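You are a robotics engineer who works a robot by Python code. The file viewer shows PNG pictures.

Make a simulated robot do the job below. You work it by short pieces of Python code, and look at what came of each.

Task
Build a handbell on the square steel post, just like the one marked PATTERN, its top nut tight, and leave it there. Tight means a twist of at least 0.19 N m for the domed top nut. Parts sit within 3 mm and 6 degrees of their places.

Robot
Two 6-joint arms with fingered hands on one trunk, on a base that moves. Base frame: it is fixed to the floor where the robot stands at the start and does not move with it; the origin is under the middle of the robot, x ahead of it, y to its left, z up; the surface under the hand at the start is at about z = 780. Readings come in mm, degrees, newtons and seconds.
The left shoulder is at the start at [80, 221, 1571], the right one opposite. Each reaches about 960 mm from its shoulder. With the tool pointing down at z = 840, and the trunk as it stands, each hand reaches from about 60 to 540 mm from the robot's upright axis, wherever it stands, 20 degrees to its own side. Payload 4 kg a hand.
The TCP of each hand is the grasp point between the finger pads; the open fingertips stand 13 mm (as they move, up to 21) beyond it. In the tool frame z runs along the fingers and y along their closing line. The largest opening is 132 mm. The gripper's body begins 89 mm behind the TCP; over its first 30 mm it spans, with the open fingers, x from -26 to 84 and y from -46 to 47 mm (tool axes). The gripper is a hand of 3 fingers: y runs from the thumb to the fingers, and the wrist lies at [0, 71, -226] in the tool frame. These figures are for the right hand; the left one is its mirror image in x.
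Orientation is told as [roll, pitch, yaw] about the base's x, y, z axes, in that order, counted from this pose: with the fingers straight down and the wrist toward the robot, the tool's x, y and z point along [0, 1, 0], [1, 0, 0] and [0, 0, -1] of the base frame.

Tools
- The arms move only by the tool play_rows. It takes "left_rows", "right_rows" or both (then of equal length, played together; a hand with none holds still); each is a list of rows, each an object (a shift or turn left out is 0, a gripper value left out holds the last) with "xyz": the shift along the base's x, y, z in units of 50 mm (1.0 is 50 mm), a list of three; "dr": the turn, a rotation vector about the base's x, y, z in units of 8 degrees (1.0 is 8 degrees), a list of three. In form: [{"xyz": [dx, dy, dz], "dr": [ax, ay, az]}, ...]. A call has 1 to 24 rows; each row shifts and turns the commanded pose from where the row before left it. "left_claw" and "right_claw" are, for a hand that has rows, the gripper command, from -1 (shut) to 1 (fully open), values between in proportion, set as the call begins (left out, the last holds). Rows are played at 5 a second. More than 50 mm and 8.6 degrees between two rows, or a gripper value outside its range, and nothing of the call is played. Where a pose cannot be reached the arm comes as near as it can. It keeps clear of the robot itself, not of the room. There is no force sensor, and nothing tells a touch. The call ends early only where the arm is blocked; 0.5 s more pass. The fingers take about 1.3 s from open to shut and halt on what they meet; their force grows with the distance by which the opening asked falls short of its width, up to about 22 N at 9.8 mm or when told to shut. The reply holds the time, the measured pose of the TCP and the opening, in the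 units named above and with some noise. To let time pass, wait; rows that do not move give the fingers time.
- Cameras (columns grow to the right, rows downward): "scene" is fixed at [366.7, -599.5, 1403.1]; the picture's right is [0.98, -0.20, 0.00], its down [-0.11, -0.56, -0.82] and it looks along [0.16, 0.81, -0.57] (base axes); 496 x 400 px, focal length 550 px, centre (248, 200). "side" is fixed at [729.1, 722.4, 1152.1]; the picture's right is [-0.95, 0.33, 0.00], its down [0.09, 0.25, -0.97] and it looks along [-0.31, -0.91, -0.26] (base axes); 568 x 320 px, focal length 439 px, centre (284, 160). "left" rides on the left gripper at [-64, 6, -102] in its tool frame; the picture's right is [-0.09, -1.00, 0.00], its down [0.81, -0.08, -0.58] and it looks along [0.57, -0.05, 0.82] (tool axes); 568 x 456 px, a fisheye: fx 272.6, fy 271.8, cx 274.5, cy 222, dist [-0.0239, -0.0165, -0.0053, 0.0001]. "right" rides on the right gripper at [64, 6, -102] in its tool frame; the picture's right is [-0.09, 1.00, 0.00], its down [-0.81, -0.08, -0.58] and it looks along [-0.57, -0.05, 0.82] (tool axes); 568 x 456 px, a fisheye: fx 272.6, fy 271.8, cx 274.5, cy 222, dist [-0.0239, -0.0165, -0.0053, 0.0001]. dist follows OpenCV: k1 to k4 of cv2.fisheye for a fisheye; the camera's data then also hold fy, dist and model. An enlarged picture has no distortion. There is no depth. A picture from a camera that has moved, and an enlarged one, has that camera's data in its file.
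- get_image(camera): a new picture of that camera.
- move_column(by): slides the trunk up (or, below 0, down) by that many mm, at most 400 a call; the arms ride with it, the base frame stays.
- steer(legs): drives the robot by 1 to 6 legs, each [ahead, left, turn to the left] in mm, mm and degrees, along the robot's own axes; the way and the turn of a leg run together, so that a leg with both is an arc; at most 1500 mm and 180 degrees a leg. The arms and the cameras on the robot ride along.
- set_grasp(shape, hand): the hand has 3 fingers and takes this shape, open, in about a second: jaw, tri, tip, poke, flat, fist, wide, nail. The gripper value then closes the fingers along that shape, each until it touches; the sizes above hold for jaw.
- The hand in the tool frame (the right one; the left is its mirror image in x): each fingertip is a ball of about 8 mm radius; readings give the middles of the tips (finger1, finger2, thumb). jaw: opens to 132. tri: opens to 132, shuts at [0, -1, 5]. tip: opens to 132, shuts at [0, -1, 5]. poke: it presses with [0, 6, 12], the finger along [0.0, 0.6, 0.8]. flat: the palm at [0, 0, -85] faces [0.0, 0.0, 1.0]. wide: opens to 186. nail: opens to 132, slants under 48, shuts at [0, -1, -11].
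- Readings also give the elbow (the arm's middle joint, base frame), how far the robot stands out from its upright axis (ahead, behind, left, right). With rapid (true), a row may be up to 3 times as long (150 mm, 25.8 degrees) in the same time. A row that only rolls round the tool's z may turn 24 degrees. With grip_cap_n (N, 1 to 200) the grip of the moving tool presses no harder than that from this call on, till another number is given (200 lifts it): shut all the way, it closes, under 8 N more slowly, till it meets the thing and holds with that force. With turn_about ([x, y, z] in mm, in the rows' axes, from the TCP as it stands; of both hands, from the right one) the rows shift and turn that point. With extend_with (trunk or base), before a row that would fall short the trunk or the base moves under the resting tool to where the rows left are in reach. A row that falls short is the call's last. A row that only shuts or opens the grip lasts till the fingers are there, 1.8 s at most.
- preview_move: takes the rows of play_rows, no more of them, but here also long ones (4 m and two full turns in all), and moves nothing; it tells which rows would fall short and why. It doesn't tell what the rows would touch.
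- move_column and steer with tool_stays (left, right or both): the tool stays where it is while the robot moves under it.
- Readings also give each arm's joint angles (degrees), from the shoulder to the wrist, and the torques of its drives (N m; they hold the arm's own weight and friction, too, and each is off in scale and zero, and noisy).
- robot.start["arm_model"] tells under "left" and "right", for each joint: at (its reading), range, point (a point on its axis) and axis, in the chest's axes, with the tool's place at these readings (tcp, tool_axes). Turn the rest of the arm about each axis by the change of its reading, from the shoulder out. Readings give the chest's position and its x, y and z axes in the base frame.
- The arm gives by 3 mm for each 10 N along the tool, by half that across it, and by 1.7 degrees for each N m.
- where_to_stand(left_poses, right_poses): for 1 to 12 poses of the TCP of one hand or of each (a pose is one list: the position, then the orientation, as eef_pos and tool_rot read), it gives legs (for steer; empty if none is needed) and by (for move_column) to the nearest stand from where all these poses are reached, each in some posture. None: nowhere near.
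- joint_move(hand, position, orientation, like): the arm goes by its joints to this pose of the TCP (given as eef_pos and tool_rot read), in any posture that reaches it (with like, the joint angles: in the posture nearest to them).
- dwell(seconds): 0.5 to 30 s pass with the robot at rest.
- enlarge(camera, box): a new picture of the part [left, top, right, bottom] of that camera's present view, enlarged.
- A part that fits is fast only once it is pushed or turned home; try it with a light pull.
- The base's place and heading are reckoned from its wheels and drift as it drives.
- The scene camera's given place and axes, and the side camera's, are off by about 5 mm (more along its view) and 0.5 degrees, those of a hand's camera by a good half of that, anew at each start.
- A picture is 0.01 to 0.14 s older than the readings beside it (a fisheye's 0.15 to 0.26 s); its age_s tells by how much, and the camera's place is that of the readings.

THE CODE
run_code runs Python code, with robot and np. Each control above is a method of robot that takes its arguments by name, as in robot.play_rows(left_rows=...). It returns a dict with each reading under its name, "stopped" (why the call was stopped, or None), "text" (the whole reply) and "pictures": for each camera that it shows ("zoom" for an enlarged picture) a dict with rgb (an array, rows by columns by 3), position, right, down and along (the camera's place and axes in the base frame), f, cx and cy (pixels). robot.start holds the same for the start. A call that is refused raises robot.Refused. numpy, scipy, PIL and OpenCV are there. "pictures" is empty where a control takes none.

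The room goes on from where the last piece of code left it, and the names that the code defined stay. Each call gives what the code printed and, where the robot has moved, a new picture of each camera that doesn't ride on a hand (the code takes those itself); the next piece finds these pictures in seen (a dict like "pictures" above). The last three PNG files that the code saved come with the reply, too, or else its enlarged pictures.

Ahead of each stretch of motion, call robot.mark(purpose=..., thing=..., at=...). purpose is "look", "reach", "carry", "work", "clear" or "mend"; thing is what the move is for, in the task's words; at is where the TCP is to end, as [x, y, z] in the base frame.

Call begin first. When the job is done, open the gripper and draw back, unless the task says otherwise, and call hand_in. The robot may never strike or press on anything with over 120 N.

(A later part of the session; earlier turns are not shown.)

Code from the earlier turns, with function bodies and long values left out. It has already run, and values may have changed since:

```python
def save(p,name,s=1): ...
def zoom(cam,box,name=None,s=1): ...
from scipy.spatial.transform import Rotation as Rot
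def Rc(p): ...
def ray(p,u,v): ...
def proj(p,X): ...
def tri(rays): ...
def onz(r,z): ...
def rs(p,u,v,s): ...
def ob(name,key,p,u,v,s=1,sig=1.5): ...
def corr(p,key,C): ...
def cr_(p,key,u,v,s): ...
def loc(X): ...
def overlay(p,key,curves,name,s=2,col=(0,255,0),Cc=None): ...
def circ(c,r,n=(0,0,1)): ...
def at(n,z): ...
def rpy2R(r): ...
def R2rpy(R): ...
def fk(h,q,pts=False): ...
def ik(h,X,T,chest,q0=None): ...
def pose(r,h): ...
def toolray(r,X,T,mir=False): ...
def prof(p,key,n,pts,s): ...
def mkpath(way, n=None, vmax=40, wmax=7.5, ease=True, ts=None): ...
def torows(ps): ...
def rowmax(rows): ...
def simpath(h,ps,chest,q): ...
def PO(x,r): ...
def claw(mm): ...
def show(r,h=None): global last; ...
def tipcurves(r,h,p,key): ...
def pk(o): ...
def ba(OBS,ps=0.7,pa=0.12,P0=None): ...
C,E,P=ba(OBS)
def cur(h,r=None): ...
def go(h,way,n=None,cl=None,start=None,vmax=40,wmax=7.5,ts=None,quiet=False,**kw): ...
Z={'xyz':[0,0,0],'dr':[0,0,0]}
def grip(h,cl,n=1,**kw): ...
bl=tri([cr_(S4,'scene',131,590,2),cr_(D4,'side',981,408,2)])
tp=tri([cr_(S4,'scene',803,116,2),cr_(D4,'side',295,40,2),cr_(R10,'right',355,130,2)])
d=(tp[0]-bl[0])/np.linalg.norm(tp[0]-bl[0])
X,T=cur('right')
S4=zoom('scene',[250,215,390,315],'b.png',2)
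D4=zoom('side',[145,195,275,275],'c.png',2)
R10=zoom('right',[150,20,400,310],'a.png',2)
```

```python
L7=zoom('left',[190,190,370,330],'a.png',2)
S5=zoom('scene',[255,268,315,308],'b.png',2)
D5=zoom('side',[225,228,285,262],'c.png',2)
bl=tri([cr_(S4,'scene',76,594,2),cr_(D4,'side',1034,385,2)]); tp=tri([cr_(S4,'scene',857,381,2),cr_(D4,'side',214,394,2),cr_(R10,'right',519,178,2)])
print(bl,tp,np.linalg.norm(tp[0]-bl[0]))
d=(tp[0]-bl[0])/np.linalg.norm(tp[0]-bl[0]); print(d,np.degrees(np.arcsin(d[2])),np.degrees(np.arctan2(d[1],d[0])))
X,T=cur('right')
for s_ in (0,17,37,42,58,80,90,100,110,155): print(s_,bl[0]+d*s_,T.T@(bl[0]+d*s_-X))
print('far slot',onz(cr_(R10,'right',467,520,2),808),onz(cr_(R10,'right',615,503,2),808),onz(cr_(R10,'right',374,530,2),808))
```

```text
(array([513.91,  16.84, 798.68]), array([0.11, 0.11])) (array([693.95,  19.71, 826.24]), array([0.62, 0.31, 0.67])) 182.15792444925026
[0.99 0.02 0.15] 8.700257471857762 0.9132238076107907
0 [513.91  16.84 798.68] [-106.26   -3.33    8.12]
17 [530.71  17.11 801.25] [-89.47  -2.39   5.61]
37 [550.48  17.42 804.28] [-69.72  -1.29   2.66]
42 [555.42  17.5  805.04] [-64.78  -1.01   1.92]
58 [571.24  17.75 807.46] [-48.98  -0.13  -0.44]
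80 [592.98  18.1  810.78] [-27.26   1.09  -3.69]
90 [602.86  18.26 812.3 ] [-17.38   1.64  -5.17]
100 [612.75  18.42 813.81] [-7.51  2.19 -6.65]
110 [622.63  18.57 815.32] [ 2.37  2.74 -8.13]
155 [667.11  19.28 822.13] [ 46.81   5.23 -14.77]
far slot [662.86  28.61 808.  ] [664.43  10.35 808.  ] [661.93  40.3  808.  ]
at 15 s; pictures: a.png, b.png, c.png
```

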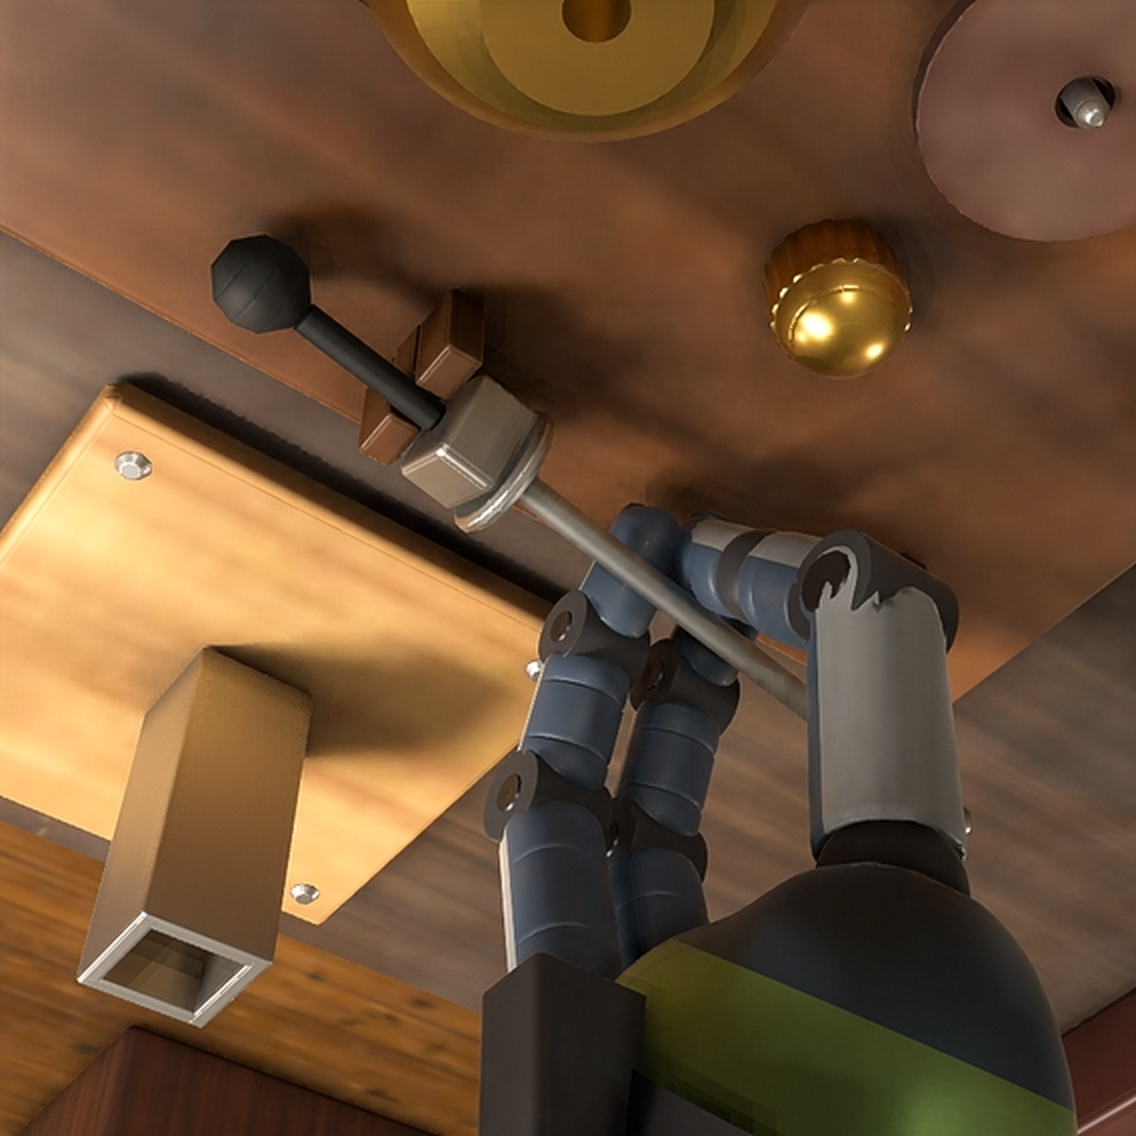

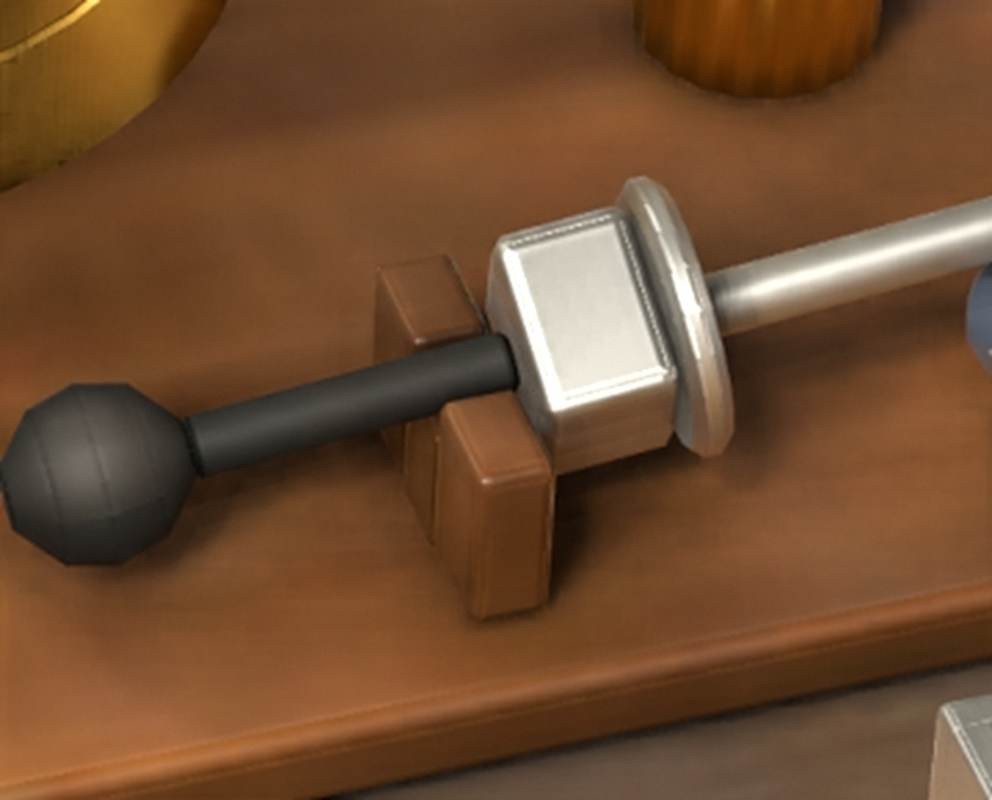

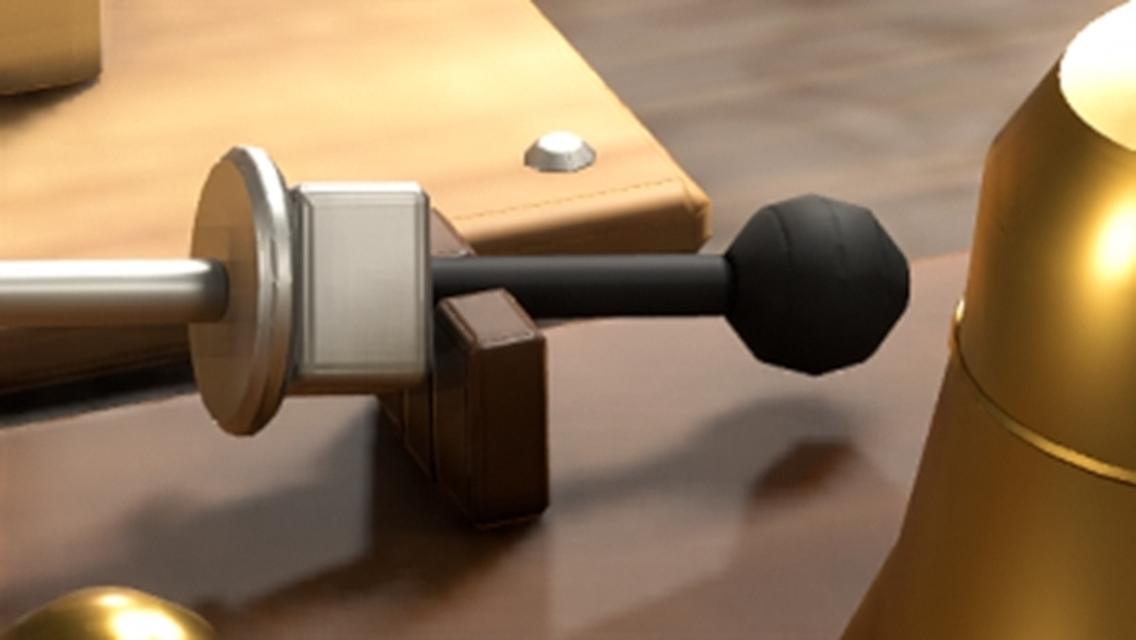

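```python
robot.mark(purpose='mend',thing='clapper rod',at=[620.5,21.5,808])
r=robot.play_rows(right_rows=[{'xyz':[0,0.3/50,0],'dr':[0,0,0]},Z,Z],right_claw=claw(22)); show(r,'right')
S4=zoom('scene',[250,215,390,315],'b.png',2)
D4=zoom('side',[145,195,275,275],'c.png',2)
R10=zoom('right',[150,20,400,310],'a.png',2)
```

```text
t 16.3 stopped None chest [4.1, 1.8, 1442.7] base [1.6, 1.1, -0.1]
right [619.4, 21.7, 808.1] [0.2, -0.1, -85.9] gap 21.4 [[12.0, 19.1, 4.4], [-12.0, 18.7, 4.7], [0.0, -19.5, 3.9]] 
   q [-17.5, 35.1, 0.0, 40.6, 41.6, -70.2, 90.5] tau [-0.08, 28.25, -0.15, 5.5, 0.58, -0.16, 0.08]
at 16 s; pictures: scene, side, b.png, c.png, a.png
```

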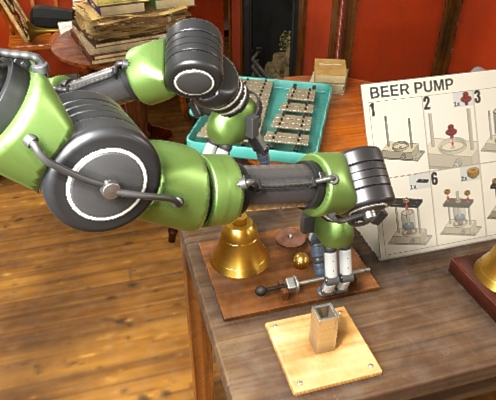

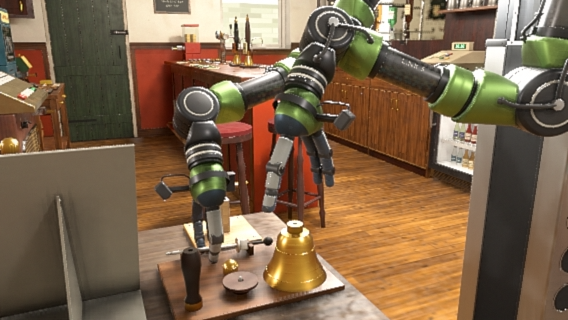

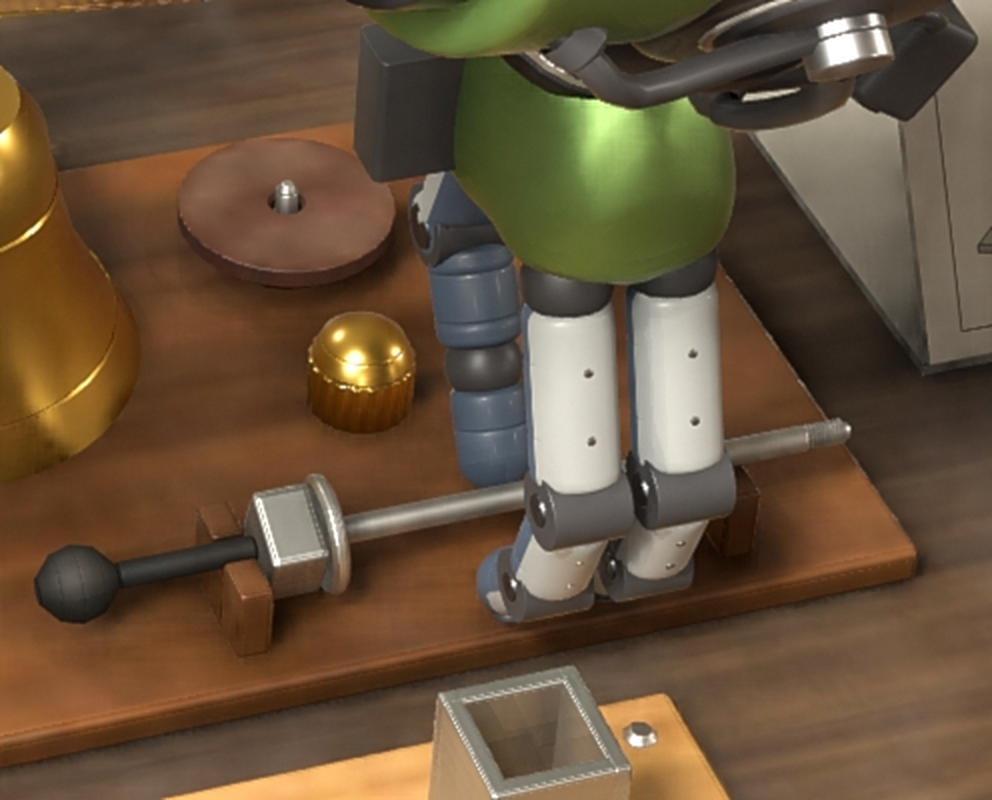

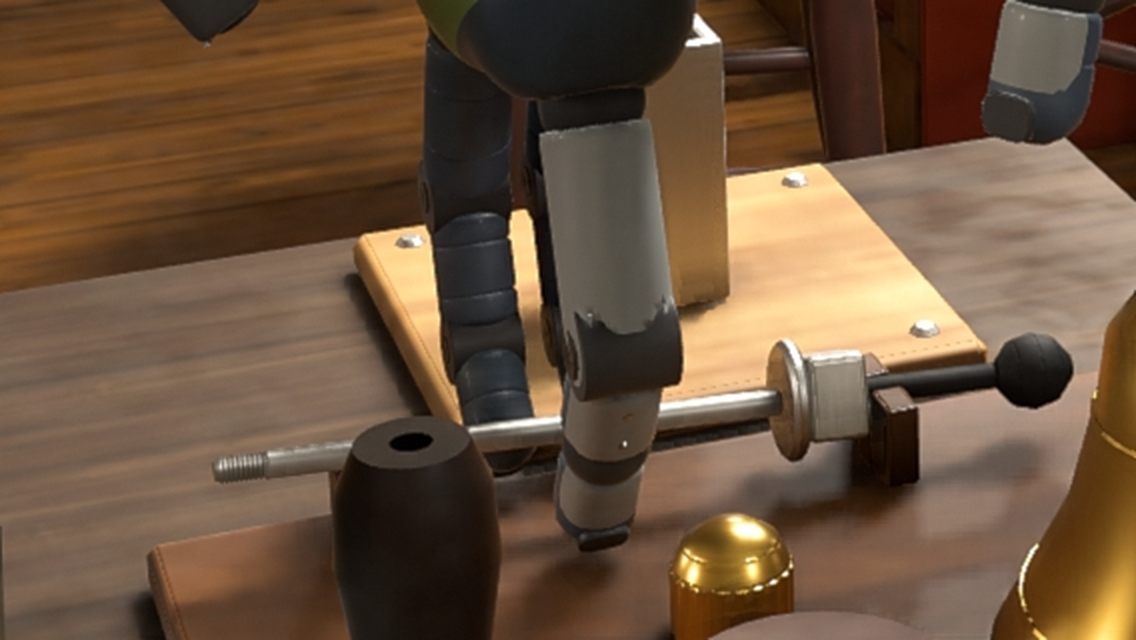

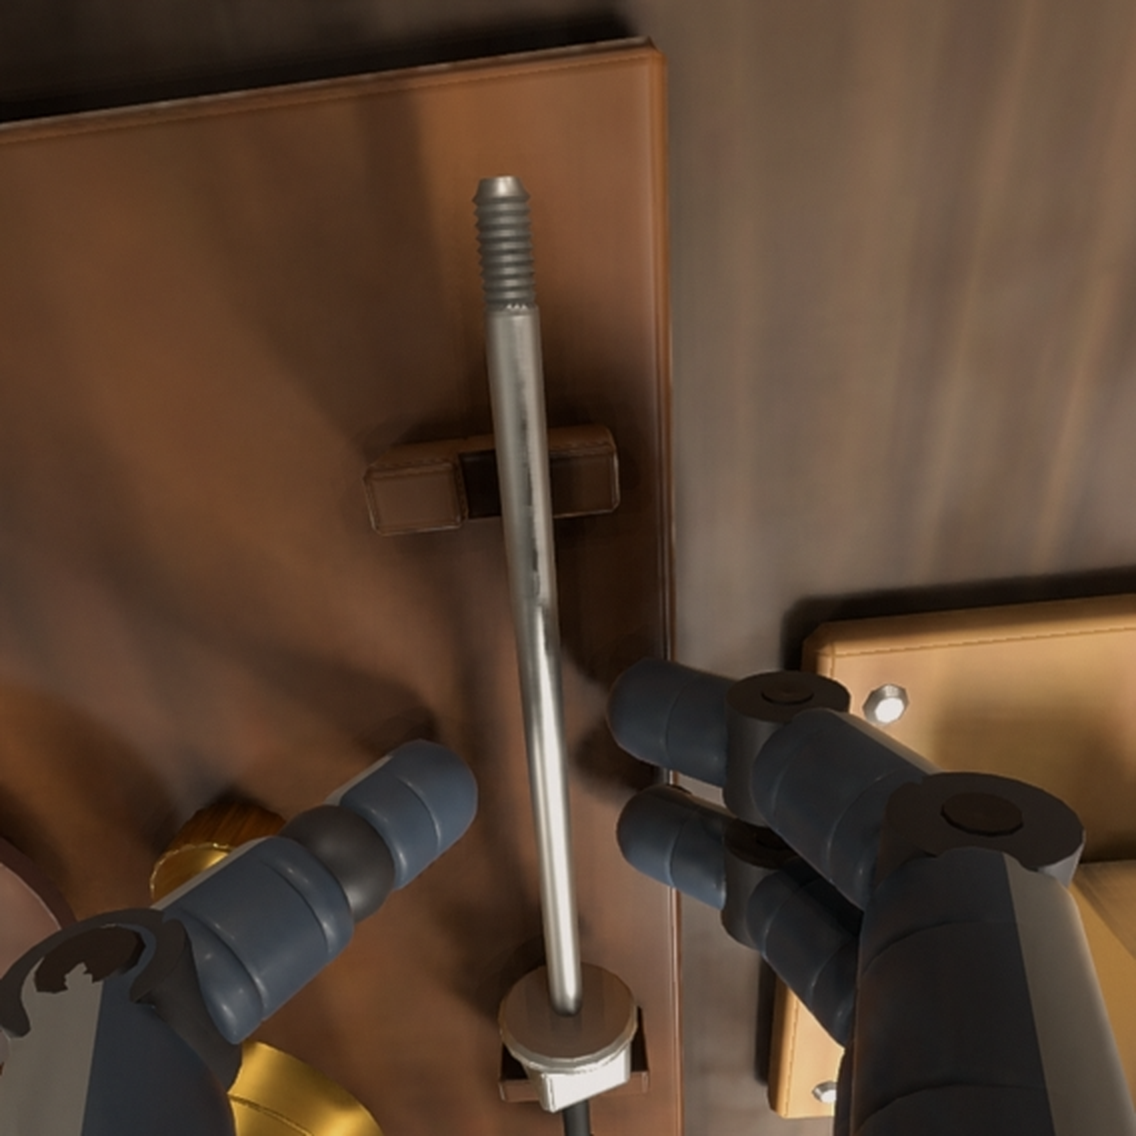

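```python
S4=zoom('scene',[250,215,390,315],'b.png',2)
R10=zoom('right',[150,20,400,310],'a.png',2)
L7=zoom('left',[190,190,370,330],'c.png',2)
D4=zoom('side',[145,195,275,275])
print(robot.get_image(camera='right')['text'])
```

```text
taken
at 16 s; pictures: b.png, a.png, c.png
```

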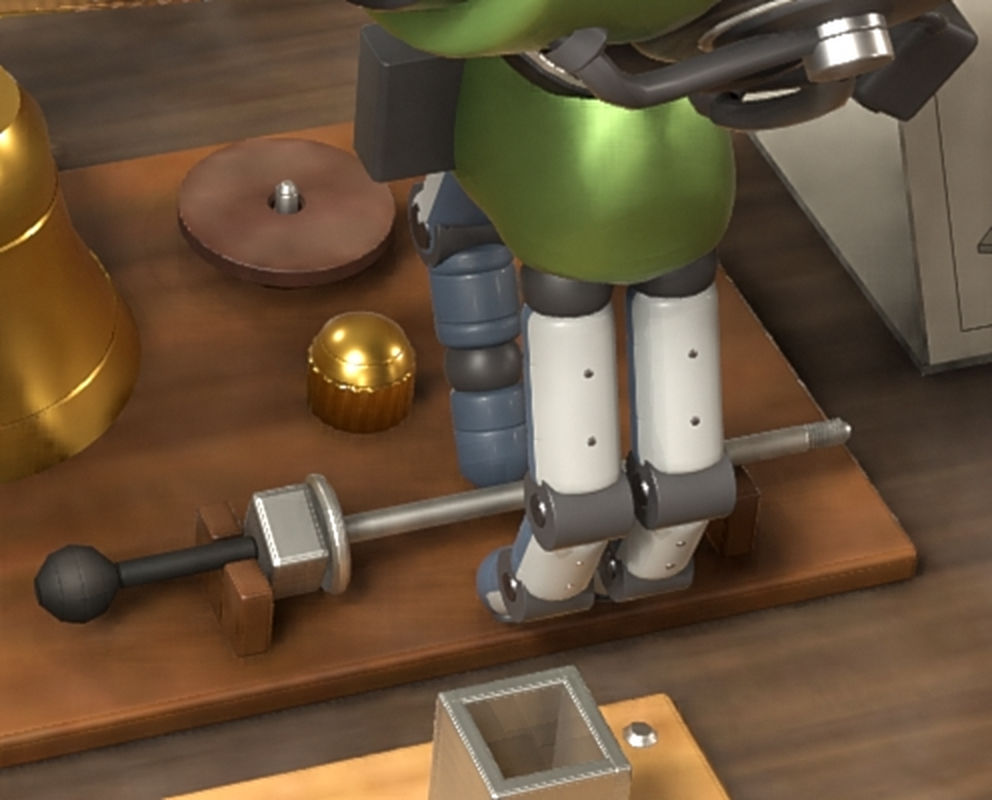

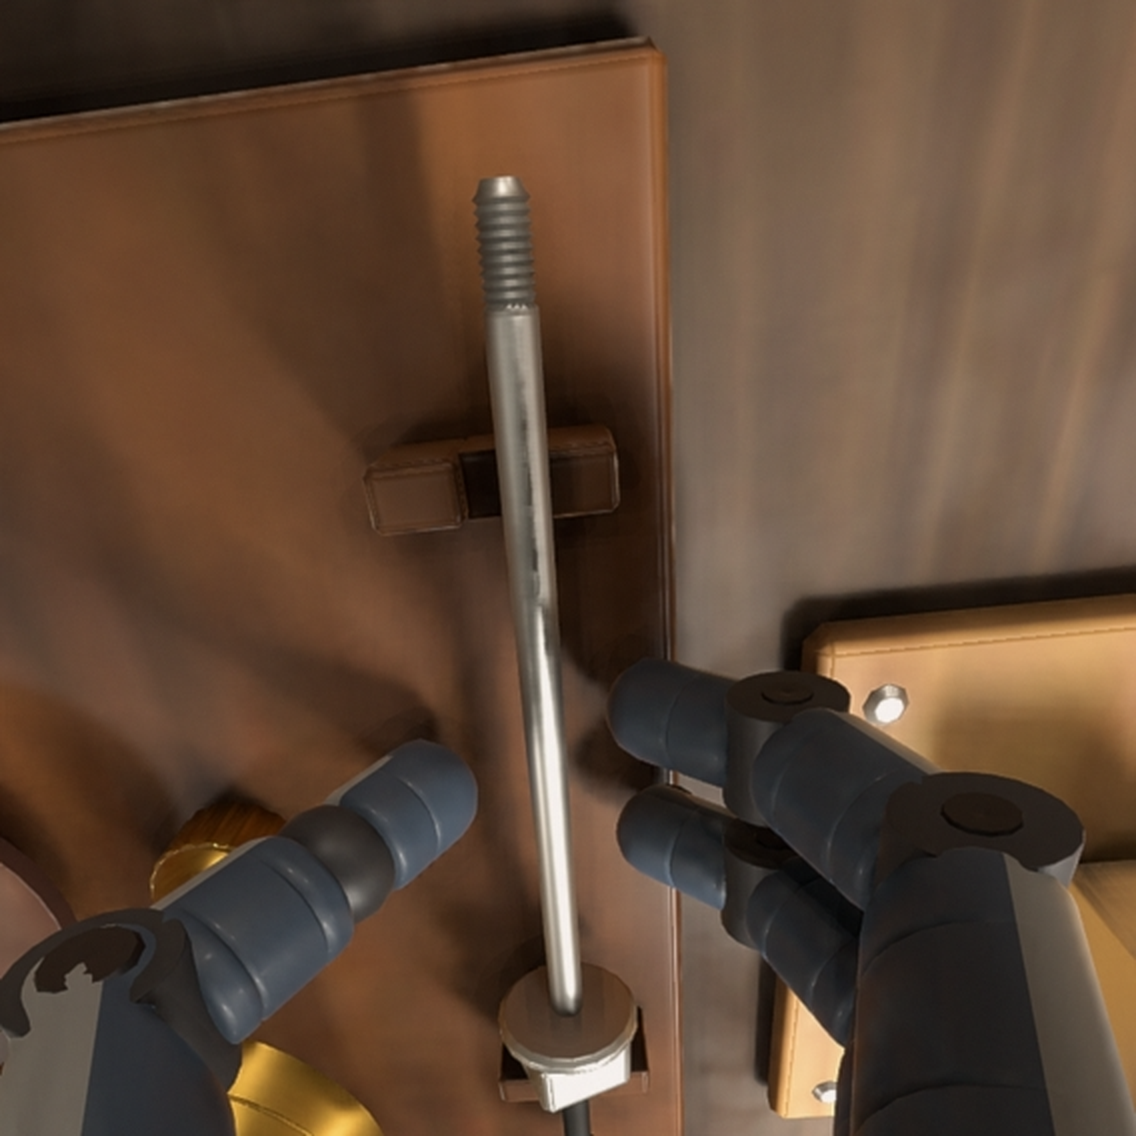

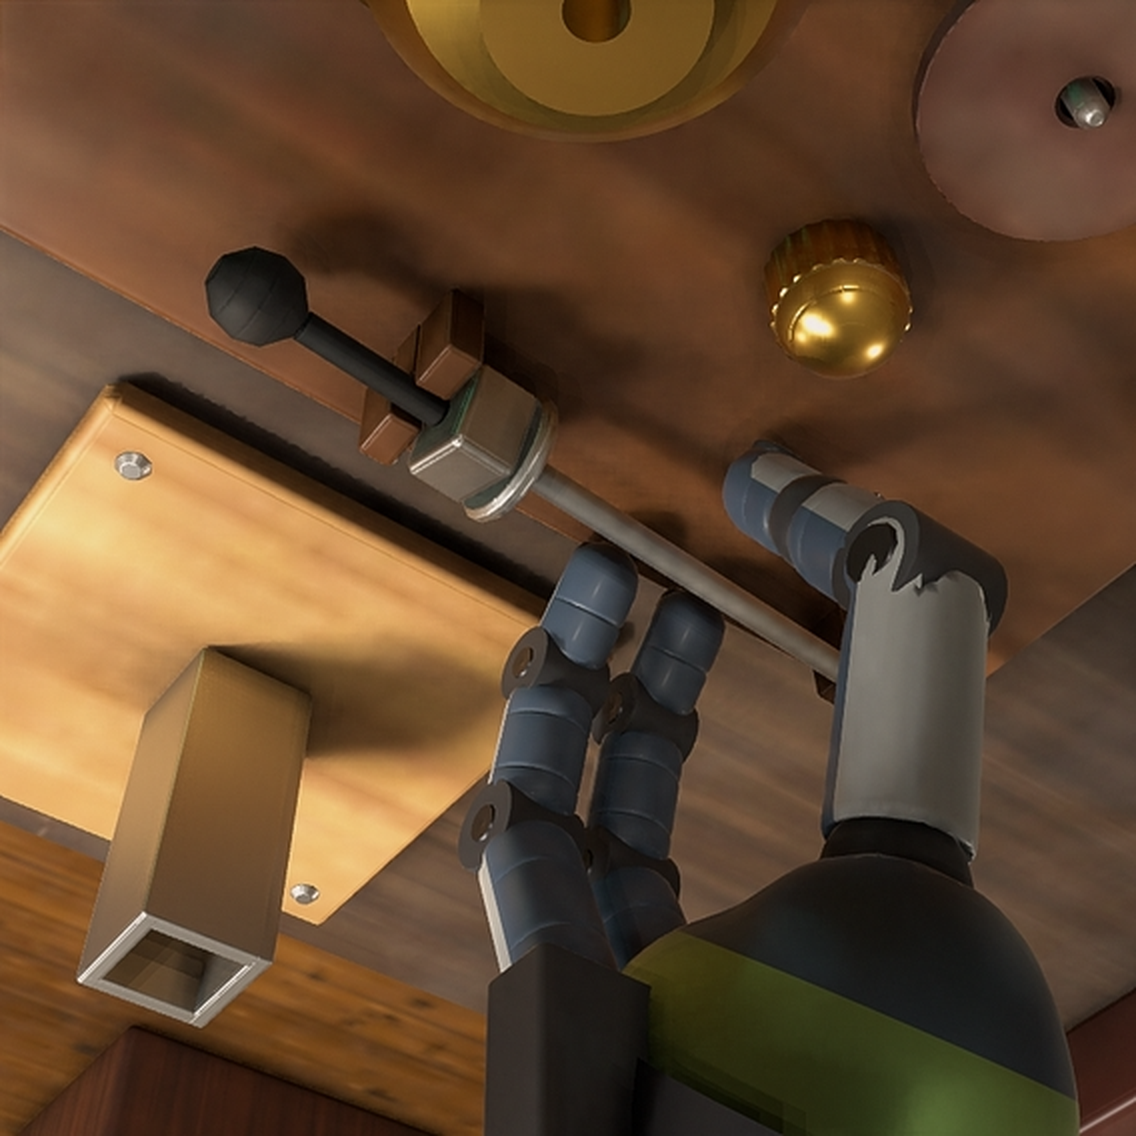

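```python
bl=tri([cr_(S4,'scene',77,583,2),cr_(D4,'side',1033,371,2),cr_(L7,'left',256,296,2)]); tp=tri([cr_(S4,'scene',851,429,2),cr_(D4,'side',212,470,2),cr_(R10,'right',500,177,2)])
print(bl,tp,np.linalg.norm(tp[0]-bl[0]))
d=(tp[0]-bl[0])/np.linalg.norm(tp[0]-bl[0]); print(d,np.degrees(np.arcsin(d[2])),np.degrees(np.arctan2(d[1],d[0])))
X,T=cur('right'); print(X)
f1=tri([cr_(L7,'left',687,628,2),cr_(R10,'right',657,708,2)])
f2=tri([cr_(L7,'left',598,581,2),cr_(R10,'right',660,830,2),cr_(S4,'scene',512,583,2)])
th=tri([cr_(L7,'left',765,490,2),cr_(R10,'right',430,788,2),cr_(S4,'scene',495,448,2)])
for f in (f1,f2,th): print(f,T.T@(f[0]-X))
for s_ in (58,70,80,82,90): print(s_,bl[0]+d*s_,T.T@(bl[0]+d*s_-X))
def balls(p,key,cs,r=8.3):
    o=corr(p,key,C)['position']; return [circ(c,r,c-o) for c in cs]
cs_=[f1[0],f2[0],th[0]]
Rz=zoom('right',[200,140,350,280]); Lz=zoom('left',[265,245,335,315]); Dz=zoom('side',[190,232,240,272])
overlay(Rz,'right',balls(Rz,'right',cs_),'a.png',1.7); overlay(Lz,'left',balls(Lz,'left',cs_),'b.png',1.7); overlay(Dz,'side',balls(Dz,'side',cs_),'c.png',2)
```

```text
(array([514.14,  16.46, 802.27]), array([0.04, 0.32, 0.34])) (array([695.65,  22.02, 809.95]), array([0.5 , 0.13, 0.56])) 181.75710646948664
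[1.   0.03 0.04] 2.4227418590081298 1.7546483049051969
[620.25  21.08 807.38]
(array([633.09,   2.97, 799.3 ]), array([0.08, 0.08])) [11.49 18.96  8.15]
(array([609.71,   1.01, 798.64]), array([0.36, 0.28, 0.31])) [-11.98  19.25   8.74]
(array([618.66,  40.94, 799.66]), array([0.69, 1.48, 1.51])) [ -0.2  -19.94   7.69]
58 [572.06  18.24 804.72] [-48.28  -0.62   2.5 ]
70 [584.04  18.6  805.22] [-36.3   -0.12   2.03]
80 [594.03  18.91 805.65] [-26.31   0.28   1.64]
82 [596.03  18.97 805.73] [-24.32   0.37   1.57]
90 [604.02  19.22 806.07] [-16.33   0.69   1.26]
at 16 s; pictures: a.png, b.png, c.png
```

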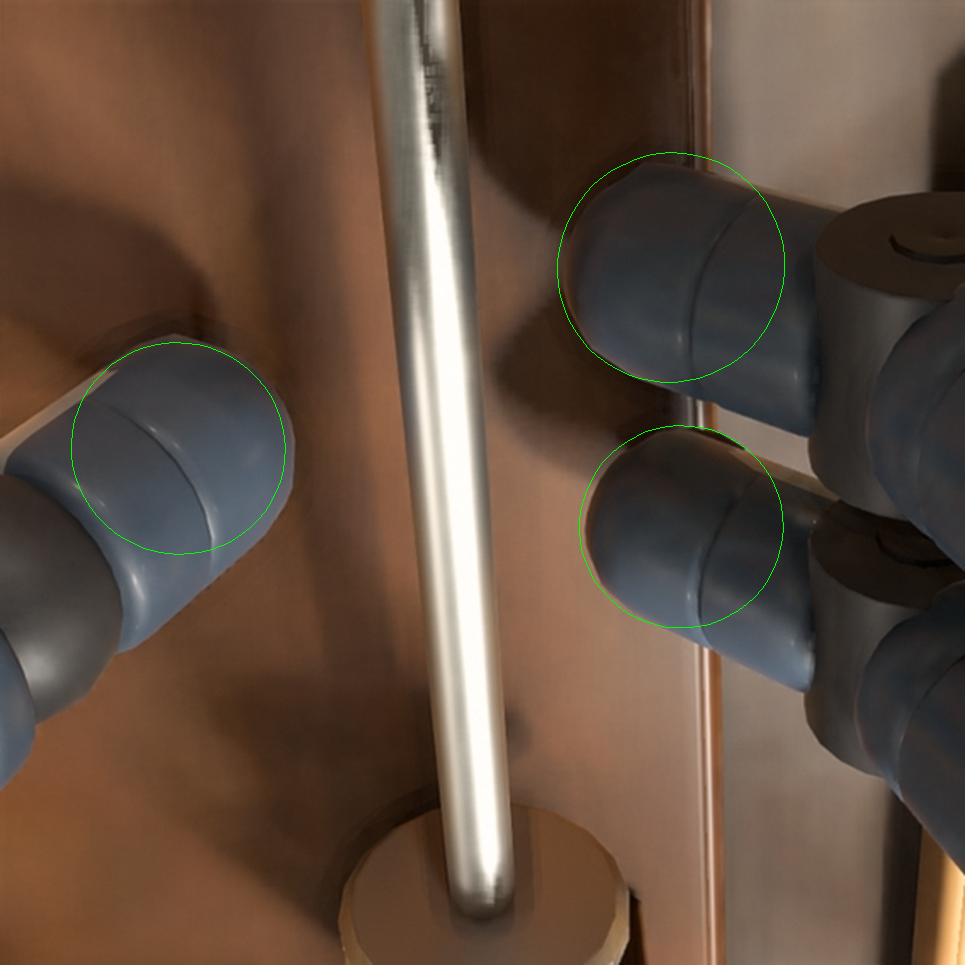

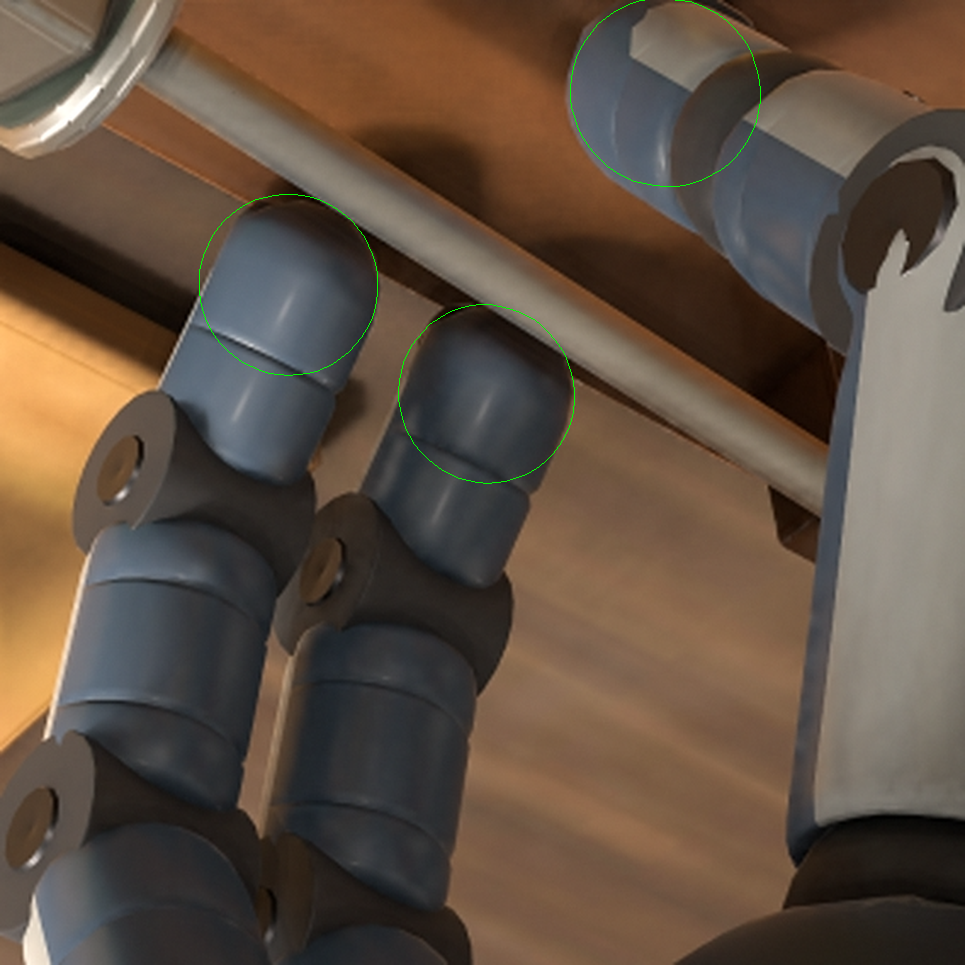

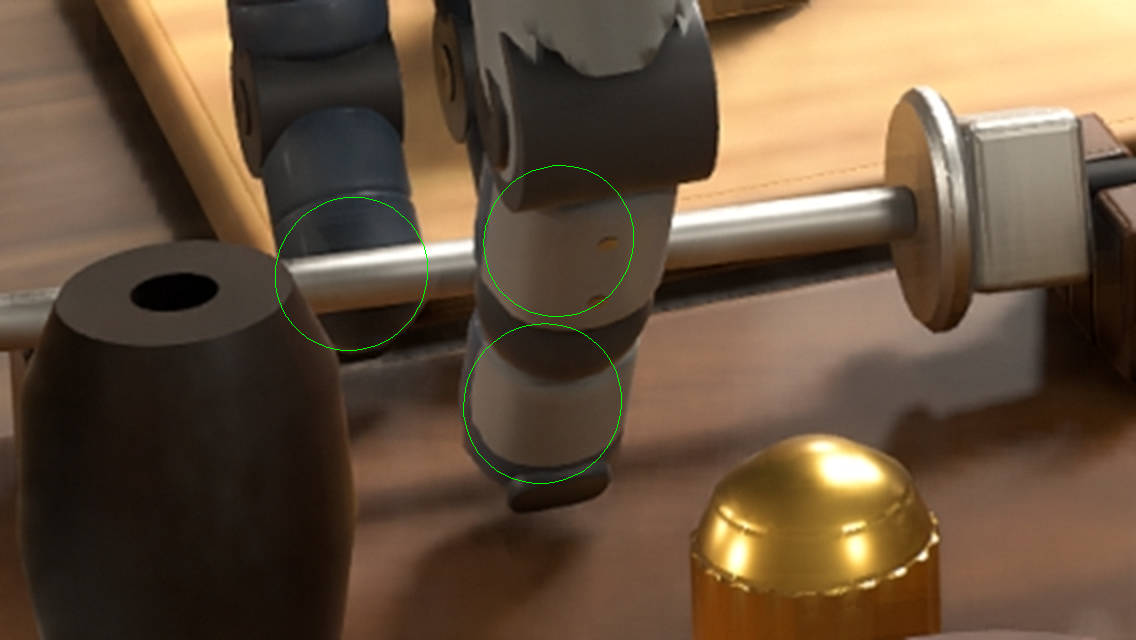

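```python
robot.mark(purpose='mend',thing='clapper rod',at=[596,18.7,814.5])
X,T=cur('right')
Tg=Rot.from_euler('z',1.75,degrees=True).as_matrix()@Rot.from_euler('y',-2.4,degrees=True).as_matrix()@rpy2R([0,0,-90])
r=go('right',[(X+[-24.3,-2.4,7.1],Tg)],n=4,start=(X,T))
print(cur('right')[0])
Rz=zoom('right',[200,140,350,280],'a.png',1.7); Lz=zoom('left',[235,225,335,325],'b.png',1.7); Dz=zoom('side',[190,225,260,272],'c.png',2)
```

```text
(np.float64(9.39786254506196), np.float64(1.189678335785161), 4)
t 17.6 stopped None chest [3.8, 1.7, 1442.7] base [1.6, 1.1, -0.1]
right [595.1, 19.4, 814.5] [2.2, 0.1, -88.0] gap 21.4 [[12.0, 19.1, 4.4], [-12.0, 18.7, 4.7], [0.0, -19.5, 3.9]] 
   q [-18.4, 26.2, 0.0, 56.6, 39.8, -72.2, 96.4] tau [-0.2, 24.71, 0.11, 6.18, 0.62, -0.04, 0.0]
[595.44  19.09 813.81]
at 18 s; pictures: scene, side, a.png, b.png, c.png
```

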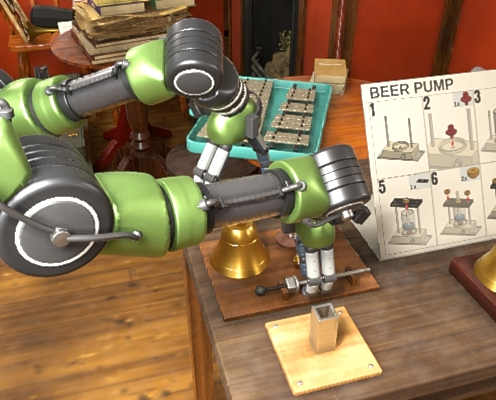

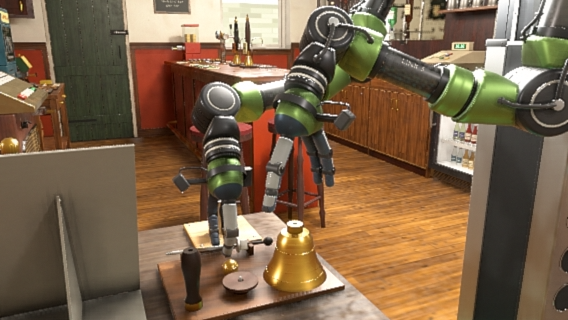

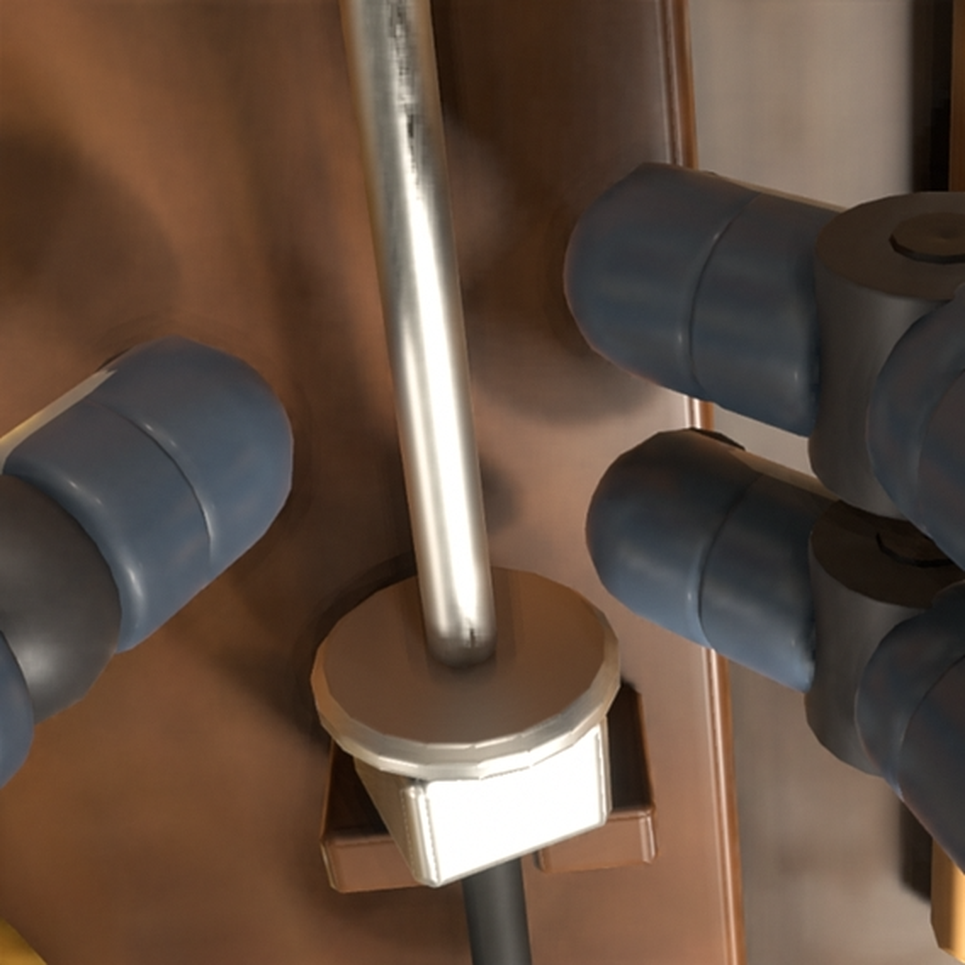

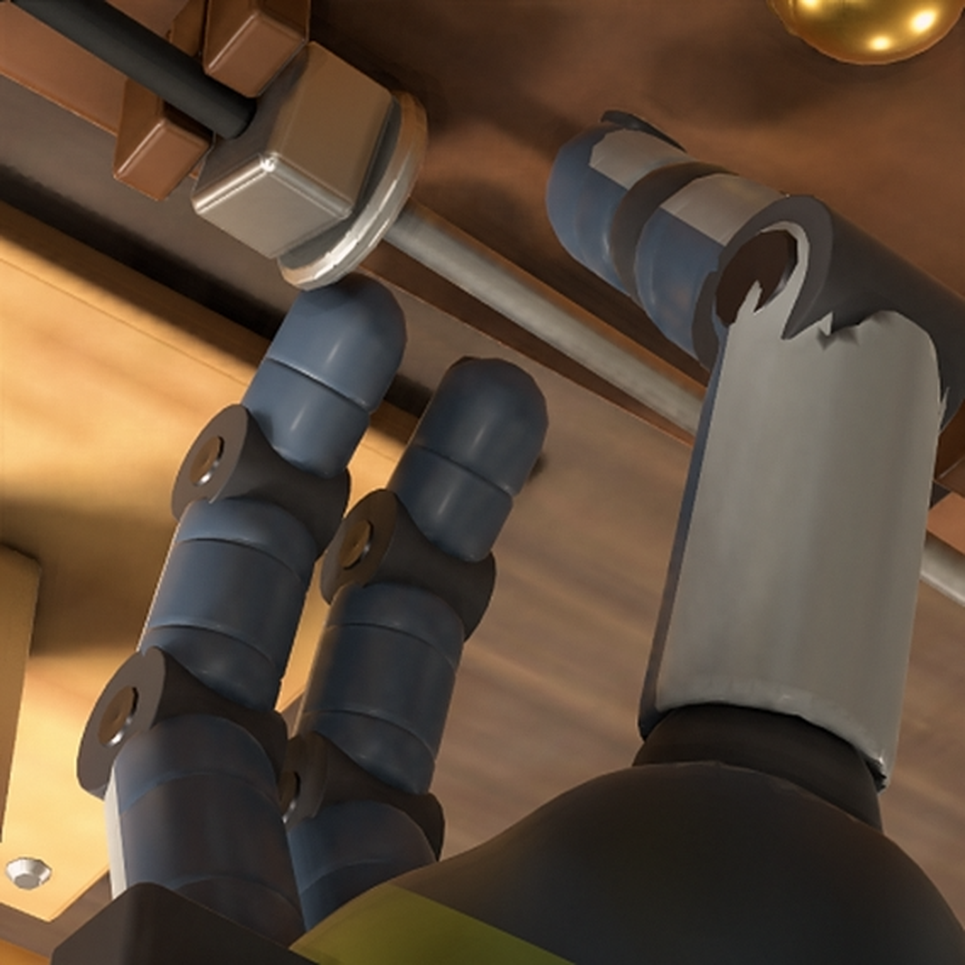

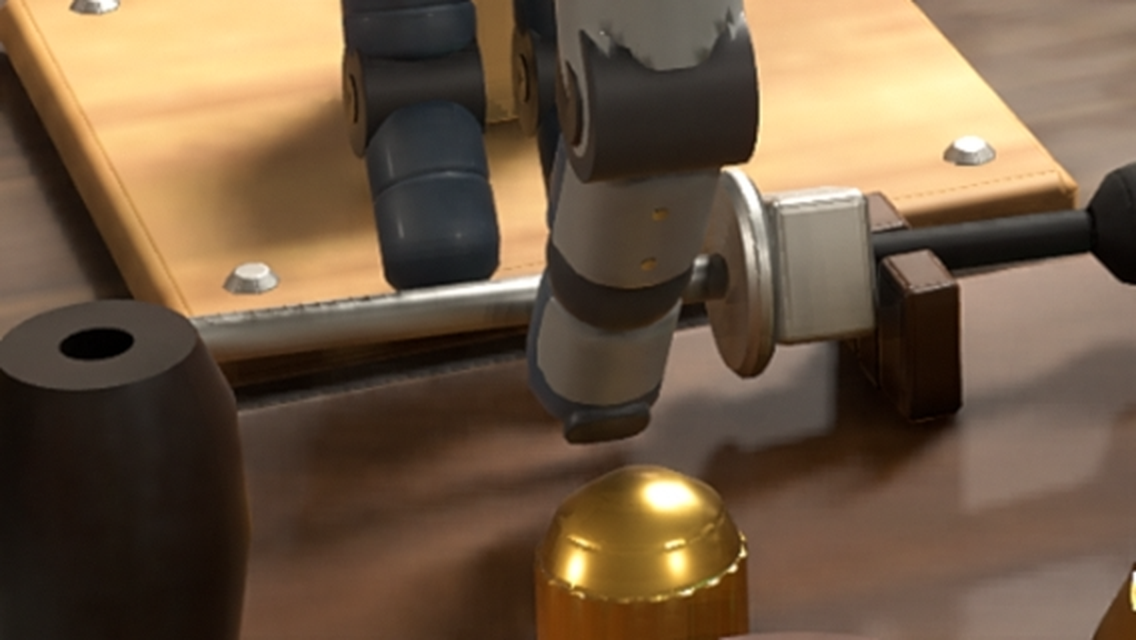

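```python
robot.mark(purpose='mend',thing='clapper rod',at=[595.5,19,814])
r=grip('right',-1,n=3,grip_cap_n=12)
Rz=zoom('right',[200,140,350,280],'a.png',1.7); Lz=zoom('left',[235,225,335,325],'b.png',1.7); Dz=zoom('side',[190,225,260,272],'c.png',2)
```

```text
t 19.3 stopped None chest [3.9, 1.7, 1442.7] base [1.6, 1.1, -0.1]
right [595.0, 19.5, 814.5] [2.2, 0.1, -88.0] gap 1.0 [[12.8, 8.9, 5.1], [-12.1, 9.2, 6.4], [0.3, -8.5, 4.0]] 
   q [-18.4, 26.2, 0.0, 56.6, 39.8, -72.3, 96.5] tau [0.11, 26.13, -0.62, 6.14, 0.73, 0.13, -0.05]
at 19 s; pictures: scene, side, a.png, b.png, c.png
```

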